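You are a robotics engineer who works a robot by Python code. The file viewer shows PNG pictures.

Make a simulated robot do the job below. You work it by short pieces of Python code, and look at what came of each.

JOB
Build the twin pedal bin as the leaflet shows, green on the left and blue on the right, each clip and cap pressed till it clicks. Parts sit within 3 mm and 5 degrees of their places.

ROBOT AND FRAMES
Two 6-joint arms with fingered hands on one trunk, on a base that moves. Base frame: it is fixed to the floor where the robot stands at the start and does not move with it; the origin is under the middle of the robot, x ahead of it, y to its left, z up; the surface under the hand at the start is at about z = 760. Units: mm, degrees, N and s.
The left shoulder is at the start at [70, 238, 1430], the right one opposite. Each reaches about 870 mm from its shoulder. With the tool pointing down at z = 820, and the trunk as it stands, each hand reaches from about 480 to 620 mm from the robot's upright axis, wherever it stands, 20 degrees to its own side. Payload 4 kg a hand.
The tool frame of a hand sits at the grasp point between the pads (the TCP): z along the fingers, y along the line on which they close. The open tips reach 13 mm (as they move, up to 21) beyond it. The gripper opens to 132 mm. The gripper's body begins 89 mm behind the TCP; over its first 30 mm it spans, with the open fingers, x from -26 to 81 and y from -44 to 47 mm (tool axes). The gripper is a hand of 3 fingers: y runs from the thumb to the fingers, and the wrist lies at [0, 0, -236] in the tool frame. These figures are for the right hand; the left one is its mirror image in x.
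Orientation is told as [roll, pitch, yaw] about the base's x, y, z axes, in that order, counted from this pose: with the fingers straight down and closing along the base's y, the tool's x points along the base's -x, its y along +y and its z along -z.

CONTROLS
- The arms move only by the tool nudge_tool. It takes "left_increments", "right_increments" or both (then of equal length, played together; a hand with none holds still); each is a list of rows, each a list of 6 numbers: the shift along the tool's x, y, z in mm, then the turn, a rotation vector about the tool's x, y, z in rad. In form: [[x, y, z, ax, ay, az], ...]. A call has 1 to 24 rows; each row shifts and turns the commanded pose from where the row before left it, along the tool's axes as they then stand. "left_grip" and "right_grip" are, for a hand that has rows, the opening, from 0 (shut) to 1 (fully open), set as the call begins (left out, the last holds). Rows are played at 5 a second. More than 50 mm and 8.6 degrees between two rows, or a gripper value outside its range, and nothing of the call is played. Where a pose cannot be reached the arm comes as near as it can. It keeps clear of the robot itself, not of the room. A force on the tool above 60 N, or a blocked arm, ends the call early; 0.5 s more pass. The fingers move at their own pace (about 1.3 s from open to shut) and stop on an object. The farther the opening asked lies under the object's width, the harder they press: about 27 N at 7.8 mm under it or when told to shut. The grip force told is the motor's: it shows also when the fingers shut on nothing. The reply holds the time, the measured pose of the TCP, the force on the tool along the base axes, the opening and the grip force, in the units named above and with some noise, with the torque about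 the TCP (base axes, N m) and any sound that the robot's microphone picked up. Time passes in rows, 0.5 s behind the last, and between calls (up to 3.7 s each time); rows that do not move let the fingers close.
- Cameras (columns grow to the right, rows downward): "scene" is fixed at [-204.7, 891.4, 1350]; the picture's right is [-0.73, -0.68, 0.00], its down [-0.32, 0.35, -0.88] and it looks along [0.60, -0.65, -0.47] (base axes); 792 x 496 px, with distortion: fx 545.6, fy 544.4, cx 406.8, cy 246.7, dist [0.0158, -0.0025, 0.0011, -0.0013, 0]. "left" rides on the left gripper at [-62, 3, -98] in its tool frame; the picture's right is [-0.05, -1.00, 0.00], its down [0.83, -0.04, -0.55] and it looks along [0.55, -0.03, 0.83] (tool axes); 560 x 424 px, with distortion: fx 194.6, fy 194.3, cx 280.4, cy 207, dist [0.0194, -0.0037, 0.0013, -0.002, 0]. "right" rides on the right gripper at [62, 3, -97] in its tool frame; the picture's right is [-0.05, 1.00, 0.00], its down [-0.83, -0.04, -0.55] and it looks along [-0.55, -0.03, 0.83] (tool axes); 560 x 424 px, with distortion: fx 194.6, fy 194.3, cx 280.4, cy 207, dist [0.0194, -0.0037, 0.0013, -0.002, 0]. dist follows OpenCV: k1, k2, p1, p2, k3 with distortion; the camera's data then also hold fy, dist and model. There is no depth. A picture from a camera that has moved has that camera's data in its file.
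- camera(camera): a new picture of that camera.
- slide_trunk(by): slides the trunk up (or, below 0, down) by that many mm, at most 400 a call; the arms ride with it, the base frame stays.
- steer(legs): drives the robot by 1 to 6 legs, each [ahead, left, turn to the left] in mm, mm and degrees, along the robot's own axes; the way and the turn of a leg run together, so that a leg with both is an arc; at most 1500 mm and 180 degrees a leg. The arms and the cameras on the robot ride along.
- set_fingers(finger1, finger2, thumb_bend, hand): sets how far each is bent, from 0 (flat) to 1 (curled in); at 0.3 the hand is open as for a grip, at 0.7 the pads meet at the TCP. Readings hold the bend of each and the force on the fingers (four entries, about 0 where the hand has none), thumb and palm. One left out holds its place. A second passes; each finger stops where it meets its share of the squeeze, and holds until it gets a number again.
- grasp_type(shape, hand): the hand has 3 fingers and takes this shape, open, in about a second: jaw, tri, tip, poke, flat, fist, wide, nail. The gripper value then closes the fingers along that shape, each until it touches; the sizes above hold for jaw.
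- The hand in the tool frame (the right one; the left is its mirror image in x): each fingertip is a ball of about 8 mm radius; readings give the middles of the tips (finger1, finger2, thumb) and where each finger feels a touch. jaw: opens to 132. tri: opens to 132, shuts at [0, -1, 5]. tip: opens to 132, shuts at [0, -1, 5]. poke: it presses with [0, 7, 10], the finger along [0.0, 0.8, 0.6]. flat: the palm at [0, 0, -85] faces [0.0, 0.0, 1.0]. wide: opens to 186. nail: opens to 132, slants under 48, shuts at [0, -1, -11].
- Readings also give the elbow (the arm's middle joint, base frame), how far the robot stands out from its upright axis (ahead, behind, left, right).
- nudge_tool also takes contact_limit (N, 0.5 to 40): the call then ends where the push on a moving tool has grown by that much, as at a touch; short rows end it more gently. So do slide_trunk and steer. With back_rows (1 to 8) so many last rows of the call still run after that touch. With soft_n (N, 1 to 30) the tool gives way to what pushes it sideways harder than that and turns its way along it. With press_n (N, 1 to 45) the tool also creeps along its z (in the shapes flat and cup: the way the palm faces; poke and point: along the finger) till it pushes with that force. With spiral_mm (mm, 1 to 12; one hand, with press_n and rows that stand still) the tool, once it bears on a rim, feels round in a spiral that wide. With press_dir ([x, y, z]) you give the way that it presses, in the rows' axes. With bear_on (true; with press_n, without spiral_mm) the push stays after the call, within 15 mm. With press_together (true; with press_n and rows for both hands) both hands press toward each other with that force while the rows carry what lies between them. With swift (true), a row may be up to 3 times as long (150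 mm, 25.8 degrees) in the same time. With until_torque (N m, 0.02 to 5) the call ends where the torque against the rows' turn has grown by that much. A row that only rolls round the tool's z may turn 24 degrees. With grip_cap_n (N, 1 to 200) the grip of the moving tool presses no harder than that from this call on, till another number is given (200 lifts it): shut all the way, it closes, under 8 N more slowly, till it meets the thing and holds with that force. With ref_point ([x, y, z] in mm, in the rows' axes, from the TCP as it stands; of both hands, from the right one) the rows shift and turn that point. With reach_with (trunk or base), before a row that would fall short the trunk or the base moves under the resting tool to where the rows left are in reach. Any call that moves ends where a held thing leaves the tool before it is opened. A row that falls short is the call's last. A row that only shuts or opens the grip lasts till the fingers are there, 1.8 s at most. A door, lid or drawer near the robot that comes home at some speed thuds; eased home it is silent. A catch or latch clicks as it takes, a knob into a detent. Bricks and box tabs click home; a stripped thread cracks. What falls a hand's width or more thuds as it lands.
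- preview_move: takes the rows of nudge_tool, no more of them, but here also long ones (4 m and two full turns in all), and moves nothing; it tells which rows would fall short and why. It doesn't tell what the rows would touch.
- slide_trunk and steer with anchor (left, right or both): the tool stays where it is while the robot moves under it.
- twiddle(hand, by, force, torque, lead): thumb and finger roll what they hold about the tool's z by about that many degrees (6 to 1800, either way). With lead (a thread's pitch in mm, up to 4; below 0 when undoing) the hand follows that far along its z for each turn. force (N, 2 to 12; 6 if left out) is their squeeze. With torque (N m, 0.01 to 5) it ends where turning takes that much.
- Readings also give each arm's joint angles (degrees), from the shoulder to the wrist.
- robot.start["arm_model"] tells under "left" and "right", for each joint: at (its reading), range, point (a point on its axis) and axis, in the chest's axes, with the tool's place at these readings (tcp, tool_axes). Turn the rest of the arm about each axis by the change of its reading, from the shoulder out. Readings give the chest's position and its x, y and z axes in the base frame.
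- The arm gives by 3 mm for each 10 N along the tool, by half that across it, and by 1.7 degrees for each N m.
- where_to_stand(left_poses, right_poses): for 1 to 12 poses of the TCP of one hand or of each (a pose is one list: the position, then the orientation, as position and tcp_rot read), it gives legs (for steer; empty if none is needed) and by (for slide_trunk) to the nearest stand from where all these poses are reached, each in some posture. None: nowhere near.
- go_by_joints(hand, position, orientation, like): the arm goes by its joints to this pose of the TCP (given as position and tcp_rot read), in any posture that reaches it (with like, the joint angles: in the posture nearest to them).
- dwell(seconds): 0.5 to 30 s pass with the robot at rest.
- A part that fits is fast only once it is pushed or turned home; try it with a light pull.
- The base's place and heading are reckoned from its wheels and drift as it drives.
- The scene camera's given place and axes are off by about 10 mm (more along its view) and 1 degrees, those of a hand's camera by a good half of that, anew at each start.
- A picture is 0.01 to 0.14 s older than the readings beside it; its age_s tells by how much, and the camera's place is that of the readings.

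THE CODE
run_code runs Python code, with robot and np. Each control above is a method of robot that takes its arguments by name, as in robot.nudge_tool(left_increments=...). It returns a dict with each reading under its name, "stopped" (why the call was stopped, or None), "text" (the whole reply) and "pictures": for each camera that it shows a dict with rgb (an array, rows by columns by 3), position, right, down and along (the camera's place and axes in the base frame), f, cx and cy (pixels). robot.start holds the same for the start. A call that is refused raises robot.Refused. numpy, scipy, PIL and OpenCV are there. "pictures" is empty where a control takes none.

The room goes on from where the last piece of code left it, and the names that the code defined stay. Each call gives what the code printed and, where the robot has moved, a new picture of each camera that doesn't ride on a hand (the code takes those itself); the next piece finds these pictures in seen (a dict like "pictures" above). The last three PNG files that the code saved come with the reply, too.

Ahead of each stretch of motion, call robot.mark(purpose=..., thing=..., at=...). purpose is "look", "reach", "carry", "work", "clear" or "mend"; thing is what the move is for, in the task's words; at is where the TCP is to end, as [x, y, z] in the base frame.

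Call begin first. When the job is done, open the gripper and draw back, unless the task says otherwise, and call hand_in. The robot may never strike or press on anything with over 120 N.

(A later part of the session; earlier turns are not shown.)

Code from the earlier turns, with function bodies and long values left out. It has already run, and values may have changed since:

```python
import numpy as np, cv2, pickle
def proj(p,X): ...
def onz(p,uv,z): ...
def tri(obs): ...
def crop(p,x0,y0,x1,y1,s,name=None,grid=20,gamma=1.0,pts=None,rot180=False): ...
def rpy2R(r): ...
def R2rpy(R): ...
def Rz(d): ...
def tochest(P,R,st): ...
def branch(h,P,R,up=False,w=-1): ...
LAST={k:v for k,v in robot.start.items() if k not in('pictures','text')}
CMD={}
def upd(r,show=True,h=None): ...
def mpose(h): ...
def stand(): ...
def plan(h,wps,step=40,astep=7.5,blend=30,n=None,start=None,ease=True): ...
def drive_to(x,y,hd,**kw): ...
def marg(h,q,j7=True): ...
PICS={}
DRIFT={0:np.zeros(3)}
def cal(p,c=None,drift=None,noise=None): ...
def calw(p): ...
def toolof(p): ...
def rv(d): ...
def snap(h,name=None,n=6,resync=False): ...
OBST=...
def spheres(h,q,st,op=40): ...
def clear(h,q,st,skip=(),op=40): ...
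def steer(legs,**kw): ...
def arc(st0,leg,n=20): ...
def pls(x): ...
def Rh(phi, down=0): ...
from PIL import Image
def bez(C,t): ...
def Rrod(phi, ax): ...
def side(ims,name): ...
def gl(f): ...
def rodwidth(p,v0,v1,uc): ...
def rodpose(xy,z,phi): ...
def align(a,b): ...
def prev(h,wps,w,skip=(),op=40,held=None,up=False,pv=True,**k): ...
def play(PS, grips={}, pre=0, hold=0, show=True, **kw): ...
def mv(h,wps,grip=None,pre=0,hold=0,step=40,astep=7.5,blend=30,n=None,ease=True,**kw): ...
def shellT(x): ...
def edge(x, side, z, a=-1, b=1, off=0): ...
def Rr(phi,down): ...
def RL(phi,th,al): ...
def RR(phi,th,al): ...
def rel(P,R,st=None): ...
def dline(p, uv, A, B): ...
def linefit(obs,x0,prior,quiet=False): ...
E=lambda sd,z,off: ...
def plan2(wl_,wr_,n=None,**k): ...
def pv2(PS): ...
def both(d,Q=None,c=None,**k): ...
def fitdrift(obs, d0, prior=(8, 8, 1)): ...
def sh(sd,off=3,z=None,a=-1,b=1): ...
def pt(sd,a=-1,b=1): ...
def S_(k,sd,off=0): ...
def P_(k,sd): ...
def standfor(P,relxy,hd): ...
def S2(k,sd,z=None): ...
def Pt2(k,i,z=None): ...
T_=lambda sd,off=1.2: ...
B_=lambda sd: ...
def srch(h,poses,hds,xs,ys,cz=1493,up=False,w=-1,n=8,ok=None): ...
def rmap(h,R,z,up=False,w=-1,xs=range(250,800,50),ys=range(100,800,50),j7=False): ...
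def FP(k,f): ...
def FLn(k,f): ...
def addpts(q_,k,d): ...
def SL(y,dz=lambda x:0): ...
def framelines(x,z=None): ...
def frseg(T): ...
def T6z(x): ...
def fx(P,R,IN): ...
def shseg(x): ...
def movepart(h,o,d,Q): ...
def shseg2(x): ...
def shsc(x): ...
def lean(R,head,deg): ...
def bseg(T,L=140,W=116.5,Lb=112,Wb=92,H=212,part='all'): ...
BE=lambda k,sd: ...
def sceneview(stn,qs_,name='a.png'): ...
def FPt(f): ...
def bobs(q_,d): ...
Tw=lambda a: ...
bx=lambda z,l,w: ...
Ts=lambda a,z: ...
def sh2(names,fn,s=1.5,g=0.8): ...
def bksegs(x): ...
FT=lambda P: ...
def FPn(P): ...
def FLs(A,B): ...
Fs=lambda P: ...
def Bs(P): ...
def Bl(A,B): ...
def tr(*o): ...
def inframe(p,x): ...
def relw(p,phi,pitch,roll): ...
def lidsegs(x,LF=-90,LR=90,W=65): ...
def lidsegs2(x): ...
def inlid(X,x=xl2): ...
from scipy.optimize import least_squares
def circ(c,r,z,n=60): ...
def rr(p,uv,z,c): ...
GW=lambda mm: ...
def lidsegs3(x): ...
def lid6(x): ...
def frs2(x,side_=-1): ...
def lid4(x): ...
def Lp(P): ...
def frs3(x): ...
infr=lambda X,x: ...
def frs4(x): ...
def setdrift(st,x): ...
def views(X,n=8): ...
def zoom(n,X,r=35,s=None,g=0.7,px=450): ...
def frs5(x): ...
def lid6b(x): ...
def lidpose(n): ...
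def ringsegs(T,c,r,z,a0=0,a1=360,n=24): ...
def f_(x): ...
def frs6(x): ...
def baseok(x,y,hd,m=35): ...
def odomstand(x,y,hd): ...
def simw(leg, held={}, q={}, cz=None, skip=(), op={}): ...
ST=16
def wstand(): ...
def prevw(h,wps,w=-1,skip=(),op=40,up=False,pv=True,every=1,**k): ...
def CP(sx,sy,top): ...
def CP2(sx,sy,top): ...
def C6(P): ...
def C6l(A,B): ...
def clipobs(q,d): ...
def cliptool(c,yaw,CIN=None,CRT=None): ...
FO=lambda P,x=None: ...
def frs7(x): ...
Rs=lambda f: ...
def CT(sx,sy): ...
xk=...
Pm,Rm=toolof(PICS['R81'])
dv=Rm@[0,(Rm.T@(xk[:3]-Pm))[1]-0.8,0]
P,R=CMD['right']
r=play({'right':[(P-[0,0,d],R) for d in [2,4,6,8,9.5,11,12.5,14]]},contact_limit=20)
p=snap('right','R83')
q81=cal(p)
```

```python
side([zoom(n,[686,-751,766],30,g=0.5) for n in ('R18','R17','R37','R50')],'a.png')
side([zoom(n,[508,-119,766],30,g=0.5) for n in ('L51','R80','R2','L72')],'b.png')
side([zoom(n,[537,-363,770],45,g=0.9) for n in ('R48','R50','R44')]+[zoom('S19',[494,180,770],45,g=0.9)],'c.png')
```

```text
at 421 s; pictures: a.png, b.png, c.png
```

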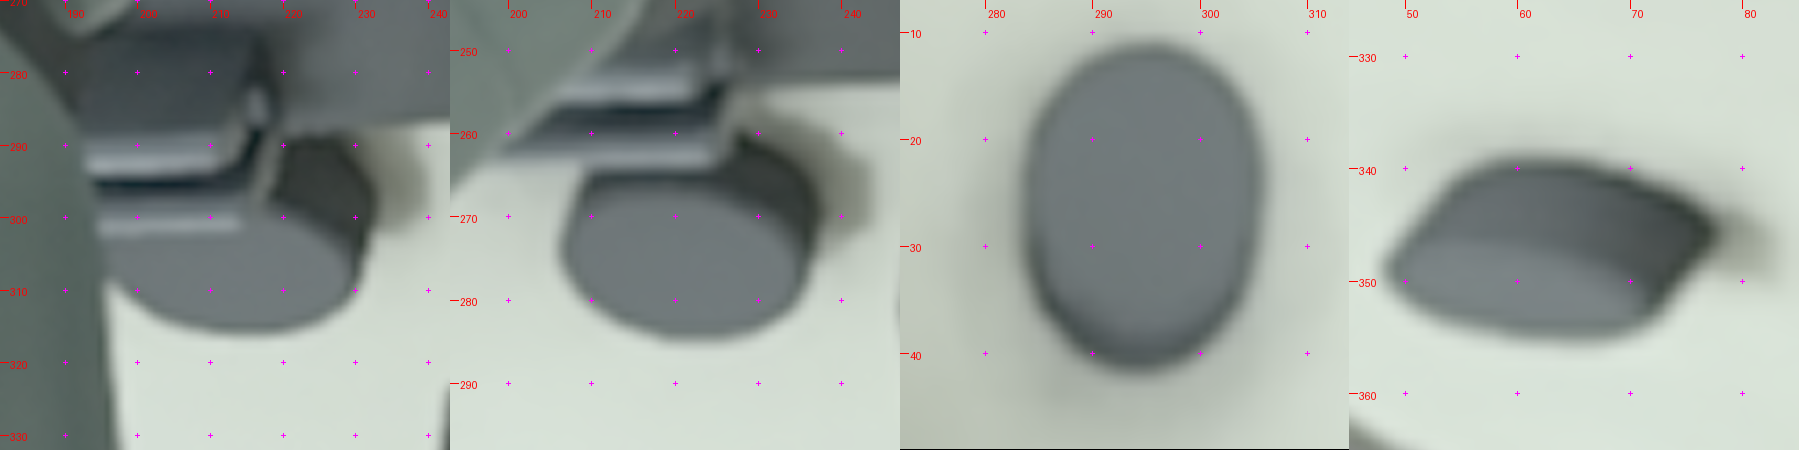

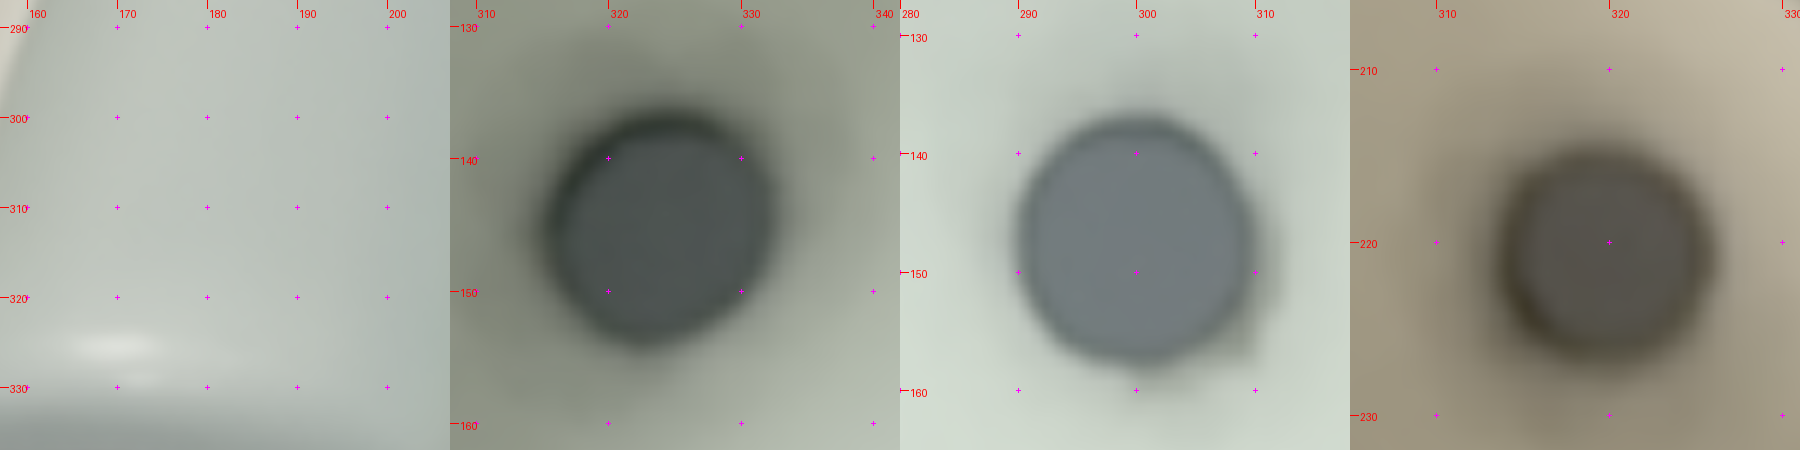

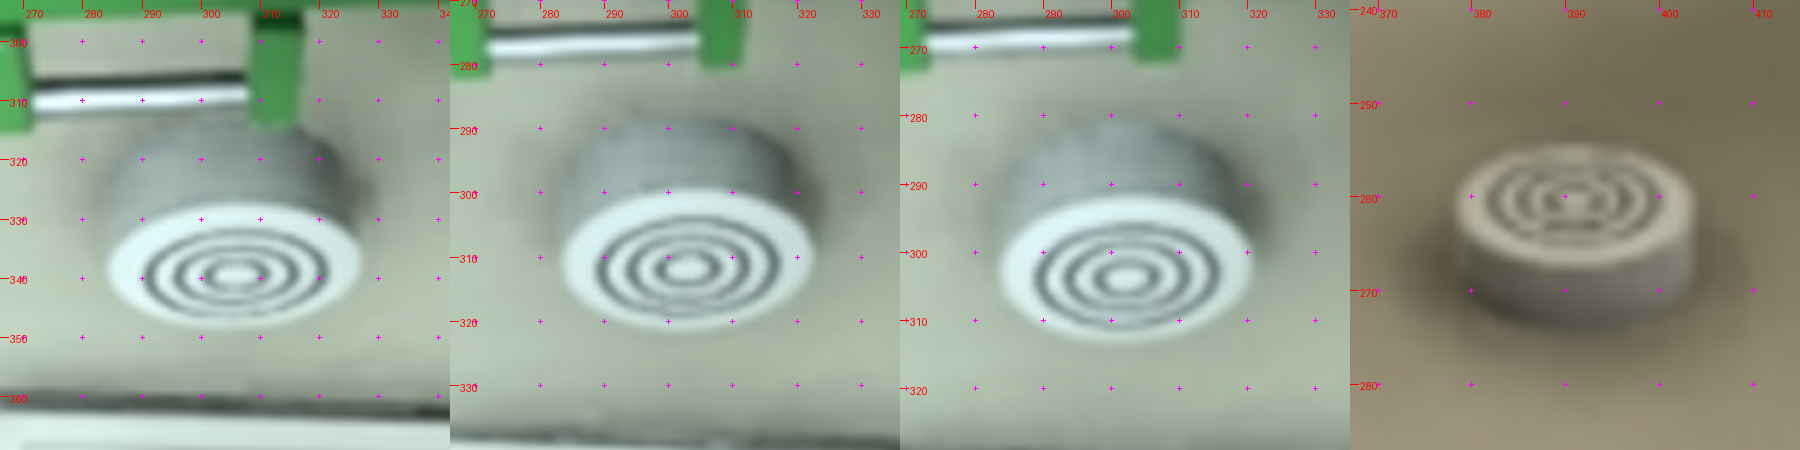

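```python
def cylfit(obs,x0,prior,z0=761.3):
    # obs: (pic, top pts, bottom pts); x: cx,cy,r,h
    def f(x):
        o=[]
        for p,top,bot in obs:
            for pts,z in ((top,z0+x[3]),(bot,z0)):
                if len(pts):
                    U=proj(p,circ(x[:2],x[2],z,240))
                    for u in pts:
                        D=np.linalg.norm(U-u,axis=1); i=D.argmin(); t=U[(i+1)%239]-U[i-1]; t/=np.linalg.norm(t); o.append(t[0]*(u[1]-U[i,1])-t[1]*(u[0]-U[i,0]))
        return np.array(o)
    s=least_squares(lambda x:np.r_[f(x)/0.4,(x-x0)/np.array(prior)],np.array(x0,float),diff_step=1e-4); print(s.x,f(s.x).round(1).tolist()); return s.x
w=calw(PICS['R17']); cylfit([(w,[(206,273.5),(222,285),(235.7,277),(218,266),(232,282.5),(210,280.7)],[(237.5,268.5),(228,260.3),(234,263.5)])],[686,-751,17,12],(9,9,5,5))
w=calw(PICS['R50']); cylfit([(w,[(47.7,349),(66,355.3),(71.7,352.3),(56,346.3),(65,347.7),(55,353.7)],[(78,346),(63,338.7),(72,341),(56,340)])],[686,-751,17,12],(15,15,5,5))
w=calw(PICS['R50']); cylfit([(w,[(283.3,311),(323,310),(303,299.3),(303,321.7),(290,318.7),(316,318.5),(290,303),(316,302.3)],[(303,288),(290,291.3),(315,291.3)])],[537,-363,25,18],(15,15,5,5))
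w=calw(PICS['R48']); cylfit([(w,[(284,338.5),(327.2,337),(306,327.2),(305,348.3)],[(300,313.7),(289,318.7),(320,317.3)])],[537,-363,25,18],(15,15,5,5))
```

```text
[ 688.23 -751.     17.37   10.25] [-0.0, 0.2, -0.1, 0.1, -0.2, -0.0, 0.2, -0.1, -0.0]
[ 689.46 -755.38   17.37   11.11] [0.1, 0.0, -0.3, 0.2, 0.5, 0.2, 0.1, 0.3, -0.0, -0.5]
[ 537.52 -361.9    26.63   16.1 ] [0.0, 0.1, 0.5, 0.3, -0.4, 0.1, -0.1, -0.3, 0.3, -0.1, -0.4]
[ 538.21 -362.26   26.47   15.38] [-0.0, -0.1, 0.4, 0.4, 0.6, -0.6, -0.2]
at 421 s; pictures: none, as the robot has not moved
```

```python
for nm in ('L72','L71','L73'):
    print(nm,[c for c in [onz(calw(PICS[nm]),{'L72':(274,111),'L71':(298.5,129.5),'L73':(398.5,138.5)}[nm],775)]])
print('leaflet top left',tri([(calw(PICS['L72']),(335.5,22.5)),(calw(PICS['L71']),(377,54)),(calw(PICS['L73']),(536.5,83))]))
print('leaflet bottom left',tri([(calw(PICS['L72']),(286,161.5)),(calw(PICS['L71']),(313.5,177)),(calw(PICS['L73']),(407.5,184))]))
print('wall',onz(calw(PICS['L73']),(390,112),761),onz(calw(PICS['L73']),(200,85),761),onz(calw(PICS['L72']),(270,84),761))
print(OBST)
```

```text
L72 [array([776.95,  62.64, 775.  ])]
L71 [array([778.5 ,  68.91, 775.  ])]
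L73 [array([777.59,  71.51, 775.  ])]
leaflet top left (array([ 804.79,    2.28, 1019.81]), [1.0, 1.6, 0.7])
leaflet bottom left (array([653.79,   4.84, 756.46]), [0.8, 1.2, 0.5])
wall [860.22 103.08 761.  ] [786.35 656.36 761.  ] [856.68  86.85 761.  ]
{'block': ((460, 436), 7.5, 40, 102, 760, 820), 'wall': ((930, 300), 7.3, 180, 3000, 0, 2500), 'leaf1': ((700, -202), -1.4, 100, 420, 760, 900), 'leaf2': ((790, -204), -1.4, 110, 420, 760, 1050), 'table': ((490, -130), 7.3, 720, 1500, 730, 760), 'bin': ((321.5, -127.3), -0.6, 212, 282, 760, 1052), 'lids': ((345, -475), 7, 215, 330, 760, 800), 'post0': ((np.float64(418.13018746226817), np.float64(-10.35364842649416)), -0.6, 22, 11, 1040, 1092), 'post1': ((np.float64(417.12489618710856), np.float64(-106.34838468558331)), -0.6, 22, 11, 1040, 1092), 'post2': ((np.float64(416.66413768599375), np.float64(-150.34597213766585)), -0.6, 22, 11, 1040, 1092), 'post3': ((np.float64(415.65884641083414), np.float64(-246.34070839675502)), -0.6, 22, 11, 1040, 1092)}
at 421 s; pictures: none, as the robot has not moved
```

```python
OBST['wall']=((923,300),7.3,180,3000,0,2500)
OBST['leaf1']=((700,-205),-1.4,100,420,760,930); OBST['leaf2']=((780,-207),-1.4,70,420,760,1025)
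OBST['lids']=((345,-480),7,125,335,760,790)
PcB=np.array([781,66,776.]); RcB=lean(rpy2R([0,0,90.3]),-90,3); PdB=np.array([688,-752,775.]); 
def qat(h,P,R,st,up=False,w=-1): return branch(h,*tochest(np.array(P,float),R,st),up,w)
out=[]
for hd in (-14,-11,-8,-5,-2):
  for x in range(150,230,10):
    for y in range(-330,-200,15):
      if not baseok(x,y,hd,30): continue
      # pedals stand out to x=175
      cs=[Rz(hd)[:2,:2]@c+[x,y] for c in [(-60,65),(-60,0),(-60,-65)]]
      if any(c[0]>150 and -240<c[1]<-20 for c in cs): continue
      for cz in (1260,1290,1320,1350):
        st=(x,y,hd,cz); ql=qat('left',PcB,RcB,st); qr=qat('right',PdB,rpy2R([0,0,hd-60]),st)
        m=min(marg('left',ql),marg('right',qr))
        if m<8: continue
        out.append((round(m),clear('left',ql,st,('table',),34),clear('right',qr,st,('table',),45),st))
out.sort(key=lambda o:-min(o[0],o[1][0]*1.2)-o[3][3]/100); print(len(out))
for o in out[:14]: print(o)
```

```text
0
at 421 s; pictures: none, as the robot has not moved
```

```python
print([(x,baseok(x,-272,-7.6,30)) for x in range(150,230,10)])
for x in (170,185,200):
  for cz in (1200,1240,1280,1320):
    st=(x,-272,-7.6,cz); ql=qat('left',PcB,RcB,st); qr=qat('right',PdB,rpy2R([0,0,-68]),st)
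    print(x,cz,None if ql is None else (ql.round(),clear('left',ql,st,('table',),34)),None if qr is None else (qr.round(),clear('right',qr,st,('table',),45)))
```

```text
[(150, True), (160, True), (170, True), (180, True), (190, True), (200, True), (210, False), (220, False)]
170 1200 (array([  32.,   24.,    0.,   69.,   24., -103.,  180.]), (-43, 'bin', 'upper')) (array([  35.,   21.,    0.,   65.,   17., -102.,  -38.]), (104, 'lids', 'elbow'))
170 1240 (array([ 31.,  23.,   0.,  63.,  23., -97., 178.]), (-45, 'bin', 'upper')) (array([ 35.,  19.,   0.,  59.,  16., -96., -39.]), (140, 'lids', 'elbow'))
170 1280 (array([ 32.,  21.,   0.,  56.,  21., -90., 176.]), (-36, 'post0', 'upper')) (array([ 35.,  18.,   0.,  51.,  15., -88., -41.]), (180, 'lids', 'elbow'))
170 1320 (array([ 34.,  20.,   0.,  46.,  20., -82., 174.]), (-18, 'post0', 'elbow')) (array([ 38.,  17.,   0.,  40.,  14., -80., -43.]), (204, 'wall', 'knuckle'))
185 1200 (array([  29.,   26.,    0.,   74.,   26., -104., -178.]), (-37, 'bin', 'upper')) (array([  32.,   22.,    0.,   70.,   19., -104.,  -37.]), (96, 'lids', 'elbow'))
185 1240 (array([ 28.,  24.,   0.,  68.,  24., -98., 180.]), (-43, 'bin', 'upper')) (array([ 31.,  21.,   0.,  65.,  18., -97., -38.]), (130, 'lids', 'elbow'))
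185 1280 (array([ 28.,  22.,   0.,  62.,  23., -92., 178.]), (-32, 'post0', 'upper')) (array([ 31.,  19.,   0.,  57.,  16., -90., -40.]), (169, 'lids', 'elbow'))
185 1320 (array([ 29.,  21.,   0.,  53.,  21., -84., 175.]), (-23, 'bin', 'elbow')) (array([ 33.,  18.,   0.,  47.,  15., -82., -42.]), (204, 'wall', 'knuckle'))
200 1200 (array([  26.,   27.,    0.,   78.,   28., -105., -177.]), (-39, 'bin', 'upper')) (array([  29.,   24.,    0.,   75.,   21., -105.,  -36.]), (90, 'lids', 'elbow'))
200 1240 (array([  24.,   25.,    0.,   73.,   26.,  -99., -179.]), (-37, 'bin', 'upper')) (array([ 28.,  22.,   0.,  69.,  20., -98., -37.]), (123, 'lids', 'elbow'))
200 1280 (array([ 24.,  23.,   0.,  67.,  24., -93., 179.]), (-27, 'post0', 'upper')) (array([ 28.,  21.,   0.,  62.,  18., -92., -39.]), (160, 'lids', 'elbow'))
200 1320 (array([ 25.,  21.,   0.,  58.,  22., -86., 177.]), (-24, 'bin', 'elbow')) (array([ 29.,  19.,   0.,  53.,  17., -84., -41.]), (201, 'lids', 'elbow'))
at 421 s; pictures: none, as the robot has not moved
```

```python
out=[]
for hd in range(-35,30,5):
  for x in range(80,230,10):
    for y in range(-300,320,20):
      if not baseok(x,y,hd,30): continue
      cs=[Rz(hd)[:2,:2]@c+[x,y] for c in [(-60,65),(-60,0),(-60,-65)]]
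      if any(c[0]>145 and -240<c[1]<-20 for c in cs): continue
      for cz in (1200,1240,1280,1320,1360):
        st=(x,y,hd,cz); ql=qat('left',PcB,RcB,st)
        m=marg('left',ql)
        if m<8: continue
        c=clear('left',ql,st,('table','leaf2','wall'),34)
        if c[0]>25: out.append((round(m),c,clear('left',ql,st,('table',),34),st,ql.round().tolist()))
out.sort(key=lambda o:-min(o[0],18)-min(o[1][0],50)/5-o[3][3]/40); print(len(out))
for o in out[:16]: print(o)
print('positive q7'); 
for o in [o for o in out if o[4][6]>0][:8]: print(o)
```

```text
1523
(18, (33, 'leaf1', 'hand'), (14, 'wall', 'knuckle'), (100, 100, -35, 1320), [33.0, 14.0, 0.0, 49.0, 15.0, -82.0, -154.0])
(18, (33, 'leaf1', 'hand'), (14, 'wall', 'knuckle'), (100, 120, -35, 1320), [36.0, 12.0, 0.0, 46.0, 13.0, -81.0, -154.0])
(19, (33, 'leaf1', 'hand'), (14, 'wall', 'knuckle'), (100, 140, -35, 1320), [39.0, 10.0, 0.0, 41.0, 11.0, -79.0, -153.0])
(18, (33, 'leaf1', 'hand'), (14, 'wall', 'knuckle'), (110, 80, -35, 1320), [28.0, 16.0, 0.0, 56.0, 17.0, -84.0, -154.0])
(19, (33, 'leaf1', 'hand'), (14, 'wall', 'knuckle'), (110, 100, -35, 1320), [31.0, 14.0, 0.0, 53.0, 15.0, -84.0, -153.0])
(17, (33, 'leaf1', 'hand'), (14, 'wall', 'knuckle'), (110, 100, -35, 1360), [34.0, 13.0, 0.0, 41.0, 14.0, -75.0, -155.0])
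(19, (33, 'leaf1', 'hand'), (14, 'wall', 'knuckle'), (110, 120, -35, 1320), [33.0, 12.0, 0.0, 50.0, 13.0, -83.0, -153.0])
(18, (33, 'leaf1', 'hand'), (14, 'wall', 'knuckle'), (120, 20, -35, 1320), [20.0, 23.0, 0.0, 65.0, 24.0, -86.0, -154.0])
(18, (33, 'leaf1', 'hand'), (14, 'wall', 'knuckle'), (120, 40, -35, 1320), [22.0, 21.0, 0.0, 64.0, 22.0, -86.0, -154.0])
(19, (33, 'leaf1', 'hand'), (14, 'wall', 'knuckle'), (120, 60, -35, 1320), [24.0, 18.0, 0.0, 62.0, 19.0, -86.0, -153.0])
(18, (33, 'leaf1', 'hand'), (14, 'wall', 'knuckle'), (130, -20, -35, 1320), [14.0, 28.0, 0.0, 70.0, 30.0, -86.0, -154.0])
(18, (33, 'leaf1', 'hand'), (14, 'wall', 'knuckle'), (120, 120, -30, 1320), [37.0, 6.0, 0.0, 45.0, 7.0, -81.0, -154.0])
(18, (33, 'leaf1', 'hand'), (14, 'wall', 'knuckle'), (80, 120, -35, 1280), [39.0, 14.0, 0.0, 47.0, 13.0, -86.0, -154.0])
(19, (33, 'leaf1', 'hand'), (14, 'wall', 'knuckle'), (80, 140, -35, 1280), [42.0, 12.0, 0.0, 43.0, 11.0, -84.0, -153.0])
(18, (33, 'leaf1', 'hand'), (14, 'wall', 'knuckle'), (90, 80, -35, 1280), [32.0, 18.0, 0.0, 57.0, 18.0, -89.0, -154.0])
(18, (33, 'leaf1', 'hand'), (14, 'wall', 'knuckle'), (90, 100, -35, 1280), [34.0, 16.0, 0.0, 55.0, 15.0, -89.0, -154.0])
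positive q7
at 421 s; pictures: none, as the robot has not moved
```

```python
out=[]
for ln in (3,6):
 RcR=lean(rpy2R([0,0,0.3-90]),-90,ln)
 for hd in range(-30,35,5):
  for x in range(60,200,10):
    for y in range(140,480,15):
      if not baseok(x,y,hd,28): continue
      for cz in (1130,1160,1190,1220,1250,1280,1310):
        st=(x,y,hd,cz); q_=qat('right',PcB,RcR,st)
        m=marg('right',q_)
        if m<6: continue
        c=clear('right',q_,st,('table','leaf2','wall','leaf1'),34)
        if c[0]>10: out.append((round(m),c,clear('right',q_,st,('table',),34),ln,st,q_.round().tolist()))
out.sort(key=lambda o:-min(o[0],15)-min(o[1][0],50)/2); print(len(out))
for o in out[:16]: print(o)
```

```text
12
(10, (19, 'post0', 'elbow'), (12, 'wall', 'knuckle'), 6, (140, 305, 5, 1310), [45.0, 3.0, 0.0, 32.0, -4.0, -78.0, 3.0])
(10, (19, 'post0', 'elbow'), (12, 'wall', 'knuckle'), 6, (120, 305, 10, 1310), [45.0, 8.0, 0.0, 32.0, -0.0, -78.0, 4.0])
(11, (13, 'post0', 'elbow'), (12, 'wall', 'knuckle'), 3, (140, 305, 5, 1310), [45.0, 4.0, 0.0, 33.0, -0.0, -78.0, 2.0])
(11, (13, 'post0', 'elbow'), (12, 'wall', 'knuckle'), 3, (120, 305, 10, 1310), [44.0, 10.0, 0.0, 33.0, 4.0, -78.0, 2.0])
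(10, (14, 'post0', 'elbow'), (12, 'wall', 'knuckle'), 6, (140, 290, 5, 1310), [46.0, 2.0, 0.0, 32.0, -5.0, -78.0, 5.0])
(10, (14, 'post0', 'elbow'), (12, 'wall', 'knuckle'), 6, (120, 290, 10, 1310), [45.0, 7.0, 0.0, 32.0, -1.0, -78.0, 5.0])
(9, (16, 'post0', 'elbow'), (12, 'wall', 'knuckle'), 6, (100, 290, 15, 1310), [45.0, 12.0, 0.0, 31.0, 3.0, -78.0, 5.0])
(9, (11, 'post0', 'elbow'), (11, 'post0', 'elbow'), 6, (100, 275, 15, 1310), [45.0, 11.0, 0.0, 31.0, 2.0, -78.0, 6.0])
(7, (15, 'post0', 'elbow'), (12, 'wall', 'knuckle'), 6, (80, 275, 20, 1310), [45.0, 17.0, 0.0, 29.0, 6.0, -77.0, 6.0])
(7, (12, 'bin', 'elbow'), (12, 'bin', 'elbow'), 3, (120, 305, 5, 1280), [50.0, 4.0, 0.0, 29.0, -0.0, -79.0, 1.0])
(6, (13, 'bin', 'elbow'), (12, 'wall', 'knuckle'), 3, (100, 305, 10, 1280), [50.0, 10.0, 0.0, 28.0, 3.0, -79.0, 2.0])
(7, (11, 'post0', 'elbow'), (11, 'post0', 'elbow'), 6, (80, 260, 20, 1310), [46.0, 15.0, 0.0, 29.0, 5.0, -77.0, 7.0])
at 421 s; pictures: none, as the robot has not moved
```

```python
stC=(112,100,-35); 
Pl,Rl=CMD['left']; Pr,Rr_=CMD['right']; st=stand()
print(Rz(-st[2])@(Pl-[st[0],st[1],0]),R2rpy(Rz(-st[2])@Rl))
Rend=Rz(35)@RcB; print(R2rpy(Rend))
WL=[rel((690,190,1165),Rh(0,62)@rv([0,0,60])),rel((640,250,1125),Rh(0,72)@rv([0,0,125])),rel((580,310,1075),Rh(0,82)@rv([0,0,185])),rel((520,355,1030),Rend)]
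psL=plan('left',WL,astep=8.3,blend=40); print(len(psL))
prevw('left',WL,astep=8.3,blend=40,every=3,op=40)
ql=branch('left',*tochest(*psL[-1],st),False,-1)
prevw('right',[(Pr+[0,0,45],Rr_)],op=5)
qr=branch('right',*tochest(Pr+[0,0,45],Rr_,st),False,-1)
s=odomstand(*stC); leg=drive_to(*s); print(leg); simw(leg,q={'left':ql,'right':qr},op={'left':34})
```

```text
[ 716.54  135.94 1187.93] [ -8.78 -35.09   1.46]
[  0.02   3.   125.3 ]
30
[ 440.  753. 1186.] [ 38.  -9.   0.  79.  -2. -82.  88.] 11 (353, 'wall', 'cam')
[ 422.  770. 1177.] [ 38.  -8.   0.  79.  -2. -86.  64.] 14 (359, 'wall', 'cam')
[ 404.  786. 1168.] [ 37.  -7.   0.  80.  -5. -89.  39.] 16 (365, 'wall', 'dist')
[ 381.  801. 1155.] [ 36.  -4.   0.  81.  -3. -92.  14.] 19 (374, 'wall', 'knuckle')
[ 356.  815. 1140.] [ 34.  -1.   0.  82.   1. -95. -10.] 20 (391, 'wall', 'knuckle')
[ 330.  830. 1124.] [ 33.   2.   0.  83.   3. -98. -35.] 17 (412, 'wall', 'knuckle')
[ 299.  844. 1105.] [  31.    6.    0.   83.    7. -100.  -60.] 15 (422, 'table', 'dist')
[ 268.  858. 1085.] [  28.   10.    0.   83.   10. -102.  -85.] 13 (409, 'table', 'dist')
[ 234.  870. 1063.] [  25.   13.    0.   84.   14. -102. -109.] 13 (402, 'table', 'dist')
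[ 199.  880. 1041.] [  21.   18.    0.   84.   19. -102. -134.] 13 (395, 'table', 'dist')
[ 181.  885. 1030.] [  20.   19.    0.   84.   21. -102. -146.] 13 (393, 'table', 'dist')
30 every row is in reach
left fingertips at the last pose, as now bent (base frame): [[236.0, 837.0, 10
[ 413.  -90. 1100.] [ -3.  71.   0.  76.  72. -83.  11.] 32 (29, 'post1', 'dist')
[ 413.  -90. 1122.] [ -5.  75.   0.  78.  76. -82.  13.] 33 (46, 'post1', 'dist')
2 every row is in reach
right fingertips at the last pose, as now bent (base frame): [[410.0, -78.0, 1
[346.3931635117441, -248.49132131424352, -58.650000000000006]
{'base': False, 'left': (49, 'wall', 'knuckle'), 'right': (36, 'post1', 'dist')} [ 112.   100.   -35.  1492.1]
at 421 s; pictures: scene
```

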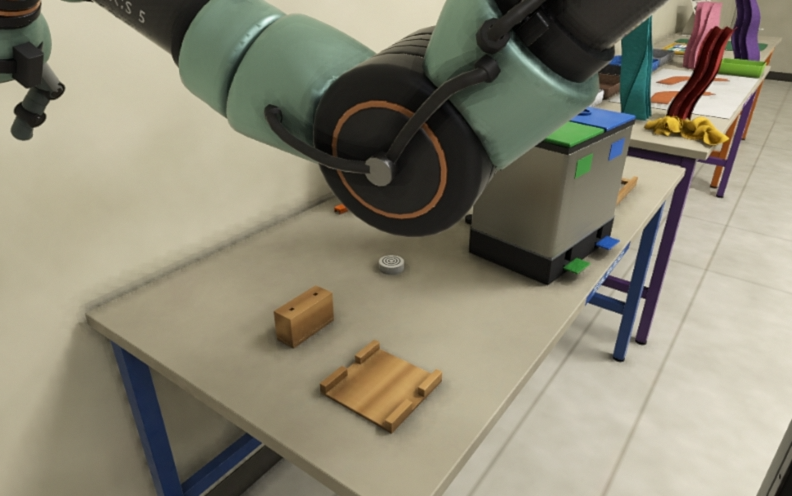

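```python
import inspect
print(stand(), wstand())
print(CMD['right'][0], R2rpy(CMD['right'][1]), mpose('right')[0])
print(CMD['left'][0], R2rpy(CMD['left'][1]))
print(len(psL), psL[-1][0], R2rpy(psL[-1][1]))
print(WL)
print(Pr, R2rpy(Rr_))
print(OBST)
print(stC, PcB, R2rpy(RcB))
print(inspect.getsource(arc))
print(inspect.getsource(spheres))
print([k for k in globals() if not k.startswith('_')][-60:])
```

```text
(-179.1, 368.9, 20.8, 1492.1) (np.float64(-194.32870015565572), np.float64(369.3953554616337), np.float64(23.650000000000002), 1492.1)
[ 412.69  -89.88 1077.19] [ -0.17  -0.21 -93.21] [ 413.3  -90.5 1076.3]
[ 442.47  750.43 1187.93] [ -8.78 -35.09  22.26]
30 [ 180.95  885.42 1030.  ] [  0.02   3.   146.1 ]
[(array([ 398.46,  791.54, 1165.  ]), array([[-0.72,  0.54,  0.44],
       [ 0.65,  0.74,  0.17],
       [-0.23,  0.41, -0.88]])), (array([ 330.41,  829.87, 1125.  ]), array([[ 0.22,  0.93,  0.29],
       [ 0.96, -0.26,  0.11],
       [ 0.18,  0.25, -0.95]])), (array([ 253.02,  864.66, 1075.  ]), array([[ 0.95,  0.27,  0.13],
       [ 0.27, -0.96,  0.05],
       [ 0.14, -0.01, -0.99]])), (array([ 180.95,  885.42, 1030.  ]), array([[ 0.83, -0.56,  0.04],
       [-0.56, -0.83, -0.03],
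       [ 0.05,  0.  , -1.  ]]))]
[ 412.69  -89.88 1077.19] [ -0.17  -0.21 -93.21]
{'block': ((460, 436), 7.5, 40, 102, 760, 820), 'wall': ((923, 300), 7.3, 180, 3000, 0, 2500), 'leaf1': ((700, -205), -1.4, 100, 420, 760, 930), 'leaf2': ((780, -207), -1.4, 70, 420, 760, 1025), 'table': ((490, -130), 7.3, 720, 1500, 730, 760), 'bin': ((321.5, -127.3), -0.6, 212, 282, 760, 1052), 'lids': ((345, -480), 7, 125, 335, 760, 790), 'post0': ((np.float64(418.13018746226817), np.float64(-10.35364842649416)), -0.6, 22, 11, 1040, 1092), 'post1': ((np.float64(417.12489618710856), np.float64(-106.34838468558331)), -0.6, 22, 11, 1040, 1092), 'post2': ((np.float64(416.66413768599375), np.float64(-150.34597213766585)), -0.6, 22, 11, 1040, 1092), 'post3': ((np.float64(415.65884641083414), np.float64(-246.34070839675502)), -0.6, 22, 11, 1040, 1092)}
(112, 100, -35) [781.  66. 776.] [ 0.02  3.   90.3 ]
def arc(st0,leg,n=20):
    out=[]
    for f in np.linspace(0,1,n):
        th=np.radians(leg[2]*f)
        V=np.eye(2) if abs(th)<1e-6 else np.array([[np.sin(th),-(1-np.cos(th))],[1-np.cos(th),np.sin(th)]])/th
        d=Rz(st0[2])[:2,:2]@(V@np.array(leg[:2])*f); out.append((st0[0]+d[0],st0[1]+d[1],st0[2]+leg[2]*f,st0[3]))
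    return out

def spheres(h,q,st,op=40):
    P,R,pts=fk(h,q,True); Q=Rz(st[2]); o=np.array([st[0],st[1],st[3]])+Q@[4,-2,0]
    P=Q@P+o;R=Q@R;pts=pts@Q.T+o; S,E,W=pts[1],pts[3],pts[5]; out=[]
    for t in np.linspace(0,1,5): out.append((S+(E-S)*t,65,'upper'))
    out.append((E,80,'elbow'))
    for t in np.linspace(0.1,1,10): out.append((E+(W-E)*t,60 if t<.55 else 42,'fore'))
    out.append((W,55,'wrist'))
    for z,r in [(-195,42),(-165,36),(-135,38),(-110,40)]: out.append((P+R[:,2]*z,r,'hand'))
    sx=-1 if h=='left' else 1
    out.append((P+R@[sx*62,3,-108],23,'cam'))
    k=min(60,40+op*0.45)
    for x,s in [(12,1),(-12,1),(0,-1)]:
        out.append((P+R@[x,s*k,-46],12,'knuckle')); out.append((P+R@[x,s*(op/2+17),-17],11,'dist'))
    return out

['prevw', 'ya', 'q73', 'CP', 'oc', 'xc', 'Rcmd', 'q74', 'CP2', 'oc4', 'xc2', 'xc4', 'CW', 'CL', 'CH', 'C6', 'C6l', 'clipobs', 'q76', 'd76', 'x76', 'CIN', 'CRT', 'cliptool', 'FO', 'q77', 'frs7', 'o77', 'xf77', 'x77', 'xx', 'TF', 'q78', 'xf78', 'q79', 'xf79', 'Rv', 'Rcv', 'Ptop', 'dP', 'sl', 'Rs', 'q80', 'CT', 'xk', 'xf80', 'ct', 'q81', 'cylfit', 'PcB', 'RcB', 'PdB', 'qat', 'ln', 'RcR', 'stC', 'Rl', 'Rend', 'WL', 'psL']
at 421 s; pictures: none, as the robot has not moved
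```

```python
def legto(s0,s1):
    th=s1[2]-s0[2]; t=np.radians(th)
    V=np.eye(2) if abs(t)<1e-6 else np.array([[np.sin(t),-(1-np.cos(t))],[1-np.cos(t),np.sin(t)]])/t
    d=Rz(-s0[2])[:2,:2]@(np.array(s1[:2])-s0[:2]); l=np.linalg.solve(V,d); return [float(l[0]),float(l[1]),float(th)]
def bmargin(x,y,hd):
    Q=Rz(hd)[:2,:2].T; m=999; w=None
    for L in [(120,570),(304,-841)]:
        v=np.abs(Q@(np.array(L)-[x,y]))-[235,200]
        d=np.linalg.norm(np.maximum(v,0))-25
        if d<m: m,w=d,'leg'
    for c in [(-60,65),(-60,-65),(-200,65),(-200,-65)]:
        p=Rz(hd)[:2,:2]@c+[x,y]
        if -900<p[1]<650:
            d=140+(135-p[1])*0.129-p[0]
            if d<m: m,w=d,'col'
    return round(float(m)),w
def route(sts,q={},op={},cz=None,skip=(),n=12):
    # world stands; returns legs and worst clearances
    s=wstand(); cz=cz or s[3]; s=s[:3]; legs=[]; best={'base':(999,)}
    for t in sts:
        l=legto(s,t); legs.append(l)
        for a in arc(tuple(s)+(cz,),l,n):
            best['base']=min(best['base'],bmargin(*a[:3]))
            for h in ['left','right']:
                qq=np.array(q.get(h,LAST[h+'_joint angles'])); best[h]=min(best.get(h,(999,)),clear(h,qq,a,skip,op=op.get(h,LAST[h+'_gripper_width'])))
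        s=t
    return legs,best
qL=qat('left',*psL[-1],stand()); qR=qat('right',Pr+[0,0,45],Rr_,stand())
print(qL.round(),qR.round())
print(bmargin(*wstand()[:3]),bmargin(*stC))
print(route([stC],q={'left':qL,'right':qR},op={'left':34,'right':10}))
for w in [(-120,230,0),(-100,200,-10),(-80,220,-15),(-60,200,-20),(-100,180,0),(-40,170,-10)]:
    l,b=route([w,stC],q={'left':qL,'right':qR},op={'left':34,'right':10}); print(w,np.round(l),b)
```

```text
[  20.   19.    0.   84.   21. -102. -146.] [ -5.  75.   0.  78.  76. -82.  13.]
(108, 'leg') (33, 'col')
([[346.39316351174404, -248.49132131424352, -58.650000000000006]], {'base': (-14, 'leg'), 'left': (49, 'wall', 'knuckle'), 'right': (36, 'post3', 'dist')})
(-120, 230, 0) [[  45. -153.  -24.]
 [ 264.  -55.  -35.]] {'base': (33, 'col'), 'left': (49, 'wall', 'knuckle'), 'right': (36, 'post1', 'dist')}
(-100, 200, -10) [[  75. -182.  -34.]
 [ 236.  -11.  -25.]] {'base': (33, 'col'), 'left': (49, 'wall', 'knuckle'), 'right': (36, 'post1', 'dist')}
(-80, 220, -15) [[ 105. -161.  -39.]
 [ 226.  -28.  -20.]] {'base': (26, 'leg'), 'left': (49, 'wall', 'knuckle'), 'right': (36, 'post1', 'dist')}
(-60, 200, -20) [[ 132. -178.  -44.]
 [ 199.   -9.  -15.]] {'base': (24, 'leg'), 'left': (49, 'wall', 'knuckle'), 'right': (36, 'post1', 'dist')}
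(-100, 180, 0) [[  54. -206.  -24.]
 [ 230.  -13.  -35.]] {'base': (33, 'col'), 'left': (49, 'wall', 'knuckle'), 'right': (36, 'post2', 'dist')}
(-40, 170, -10) [[ 131. -219.  -34.]
 [ 169.   -7.  -25.]] {'base': (29, 'leg'), 'left': (49, 'wall', 'knuckle'), 'right': (36, 'post2', 'dist')}
at 421 s; pictures: none, as the robot has not moved
```

```python
robot.mark(purpose='clear',thing='hinge clip of the green lid',at=[float(v) for v in Pr+[0,0,45]])
psR=plan('right',[(Pr+[0,0,46],Rr_)],n=5)
psR=psR+[psR[-1]]*(len(psL)-len(psR))
r=play({'left':psL[:15],'right':psR[:15]},{'left':36})
robot.mark(purpose='reach',thing='second hinge clip',at=[float(v) for v in psL[-1][0]])
r=play({'left':psL[15:]})
p=snap('right','R84'); Image.fromarray(p['rgb']).resize((1120,848)).save('a.png')
```

```text
left t 424.7 pos [ 334.5  827.2 1126.6] err [-4.34  2.14 -3.31] [ 0.3 -0.1 -0.1] F [-0.2, 0.0, 0.0] M [0.01, 0.02, 0.02] w 36.1 ff [0.0, 0.0, 0.1, 0.1, 0.1, 0.0] q [32.2, 1.8, 0.0, 84.2, 2.4, -96.9, -27.0] 
right t 424.7 pos [ 410.2  -88.9 1121.3] err [-2.49  0.98 -1.89] [0.1 0.  0. ] F [0.2, -0.2, 0.6] M [-0.02, -0.01, 0.01] w 0.0 ff [0.0, 0.0, 0.0, 0.1, 0.0, 0.0] q [-9.0, 78.2, 0.0, 79.6, 79.8, -79.2, 13.6] 
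left t 428.2 pos [ 176.5  888.6 1027.7] err [-4.45  3.18 -2.3 ] [ 0.  -0.1  0. ] F [-0.2, 0.0, 0.3] M [0.02, -0.03, 0.02] w 36.1 ff [0.1, 0.0, 0.1, 0.0, 0.1, 0.1] q [18.6, 20.4, 0.0, 84.7, 22.3, -101.8, -146.0] 
R84 tool [ 411.05  -88.81 1120.71] [ -0.27  -0.37 -93.28] minus cmd [-1.64  1.07 -2.47]
Traceback (most recent call last):
  File "code314", line 7, in <module>
    p=snap('right','R84'); Image.fromarray(p['rgb']).resize((1120,848)).save('a.png')
                           ~~~~~~~~~~~~~~~^^^^^^^^^^
TypeError: Cannot handle this data type: (1, 1, 3), <f4
at 428 s; pictures: scene
```

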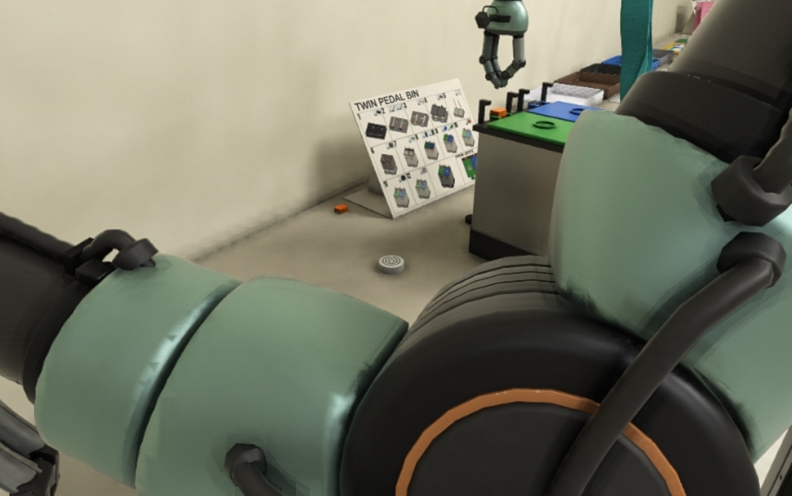

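```python
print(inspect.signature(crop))
crop(PICS['R84'],0,0,560,424,2,'a.png')
qL=np.array(LAST['left_joint angles']);qR=np.array(LAST['right_joint angles'])
l,b=route([(-100,190,-5),stC]); print(np.round(l),b)
```

```text
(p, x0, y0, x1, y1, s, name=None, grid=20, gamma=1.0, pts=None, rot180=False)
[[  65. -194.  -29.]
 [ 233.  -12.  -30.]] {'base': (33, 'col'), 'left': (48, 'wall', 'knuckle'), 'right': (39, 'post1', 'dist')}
at 428 s; pictures: a.png
```

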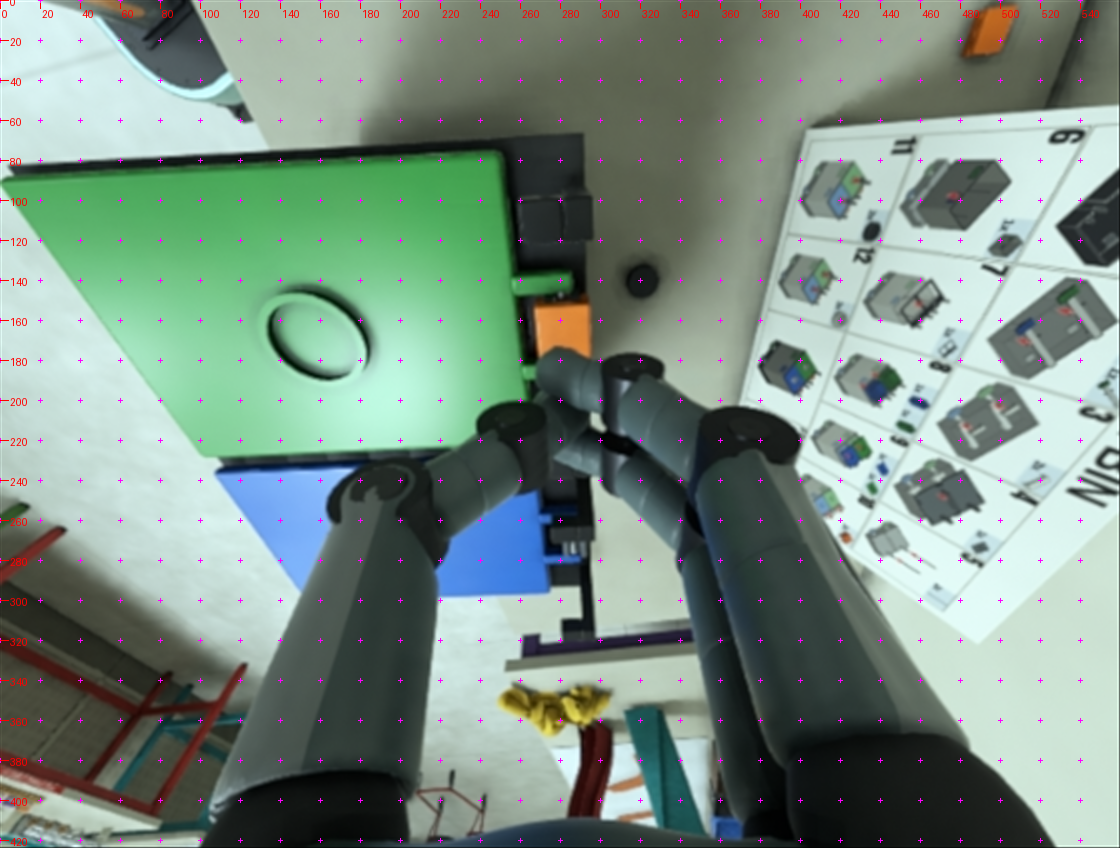

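```python
robot.mark(purpose='reach',thing='second hinge clip',at=[742,92,1030])
r=steer(l); ST+=1; DRIFT[ST]=DRIFT[ST-1].copy(); print(r['stopped'],stand(),wstand())
r=upd(robot.dwell(seconds=0.8))
p=snap('left','L74'); crop(p,0,0,560,424,2,'a.png')
p=snap('right','R85'); crop(p,0,0,560,424,2,'b.png')
```

```text
time: 436.0 | left_position: [727.3, 88.9, 1027.5] | left_tcp_rot: [-0.2, 2.9, 90.0] | left_force: [-1.0, 0.2, 0.5] | left_moment: [-0.01, 0.02, 0.02] | left_gripper_width: 36.1 | left_grasp_force: 0.0 | left_finger forces: [0.0, 0.1, 0.0, 0.0, 0.0, 0.0] | left_fingertips: [[-12.3, 25.1, 4.5], [11.9, 25.7, 5.3], [0.0, -26.8, 3.6]] | left_joint angles: [18.6, 20.4, 0.0, 84.7, 22.3, -101.8, -145.9] | right_position: [43.7, -649.3, 1121.2] | right_tcp_rot: [-0.1, -0.2, -149.5] | right_force: [-0.2, 0.5, 0.1] | right_moment: [-0.01, -0.02, 0.01] | right_gripper_width: 0.0 | right_grasp_force: 26.9 | right_finger forces: [0.0, 0.0, 0.0, 0.1, 0.0, 0.0] | right_fingertips: [[12.0, -1.5, 3.5], [-11.9, -0.6, 2.7], [0.2, -1.9, 0.9]] | right_joint angles: [-8.8, 78.1, 0.0, 79.5, 79.7, -79.4, 13.6] | robot x, y, heading: [99.4, 92.9, -35.6] | chest position: [98.4, 93.7, 1492.2] | stops so far: 1 | stopped in leg 2: the robot was blocked (the scanner: something stands in the base's way); the commanded pose is now the measured one
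   left meas-cmd [ 0.29 -0.67 -0.27] [ 0.03  0.01 -0.02]
   right meas-cmd [-0.33 -0.11 -0.19] [ 0.01 -0.12 -0.04]
stopped in leg 2: the robot was blocked (the scanner: something stands in the base's way); the commanded pose is now the measured one (99.4, 92.9, -35.6, 1492.2) (np.float64(97.54993005855496), np.float64(107.5841348765028), np.float64(-32.75), 1492.2)
time: 436.8 | left_position: [727.3, 88.9, 1027.5] | left_tcp_rot: [-0.2, 2.9, 90.0] | left_force: [0.1, -1.2, -0.2] | left_mean force: [0.48, 0.41, -0.12] | left_moment: [0.04, -0.01, 0.01] | left_gripper_width: 36.1 | left_grasp_force: 0.1 | left_finger forces: [0.0, 0.1, 0.0, 0.1, 0.0, 0.0] | left_fingertips: [[-12.3, 25.1, 4.5], [11.9, 25.7, 5.3], [0.0, -26.8, 3.6]] | left_joint angles: [18.6, 20.4, 0.0, 84.7, 22.3, -101.8, -145.9] | right_position: [43.7, -649.3, 1121.2] | right_tcp_rot: [-0.1, -0.2, -149.5] | right_force: [0.1, -0.3, 0.1] | right_mean force: [-0.02, 0.06, 0.07] | right_moment: [0.01, -0.02, 0.01] | right_gripper_width: 0.0 | right_grasp_force: 27.1 | right_finger forces: [0.0, 0.0, 0.0, 0.0, 0.0, 0.0] | right_fingertips: [[12.0, -1.5, 3.5], [-11.9, -0.6, 2.7], [0.2, -1.9, 0.9]] | right_joint angles: [-8.8, 78.1, 0.0, 79.5, 79.7, -79.4, 13.6] | robot x, y, heading: [99.4, 92.9, -35.6] | chest position: [98.4, 93.6, 1492.2] | stops so far: 1
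L74 tool [ 726.82   90.25 1028.05] [-0.22  2.96 90.04] minus cmd [-0.19  0.67  0.27]
R85 tool [  44.36 -649.19 1121.57] [  -0.21   -0.42 -149.42] minus cmd [0.33 0.01 0.19]
at 437 s; pictures: scene, a.png, b.png
```

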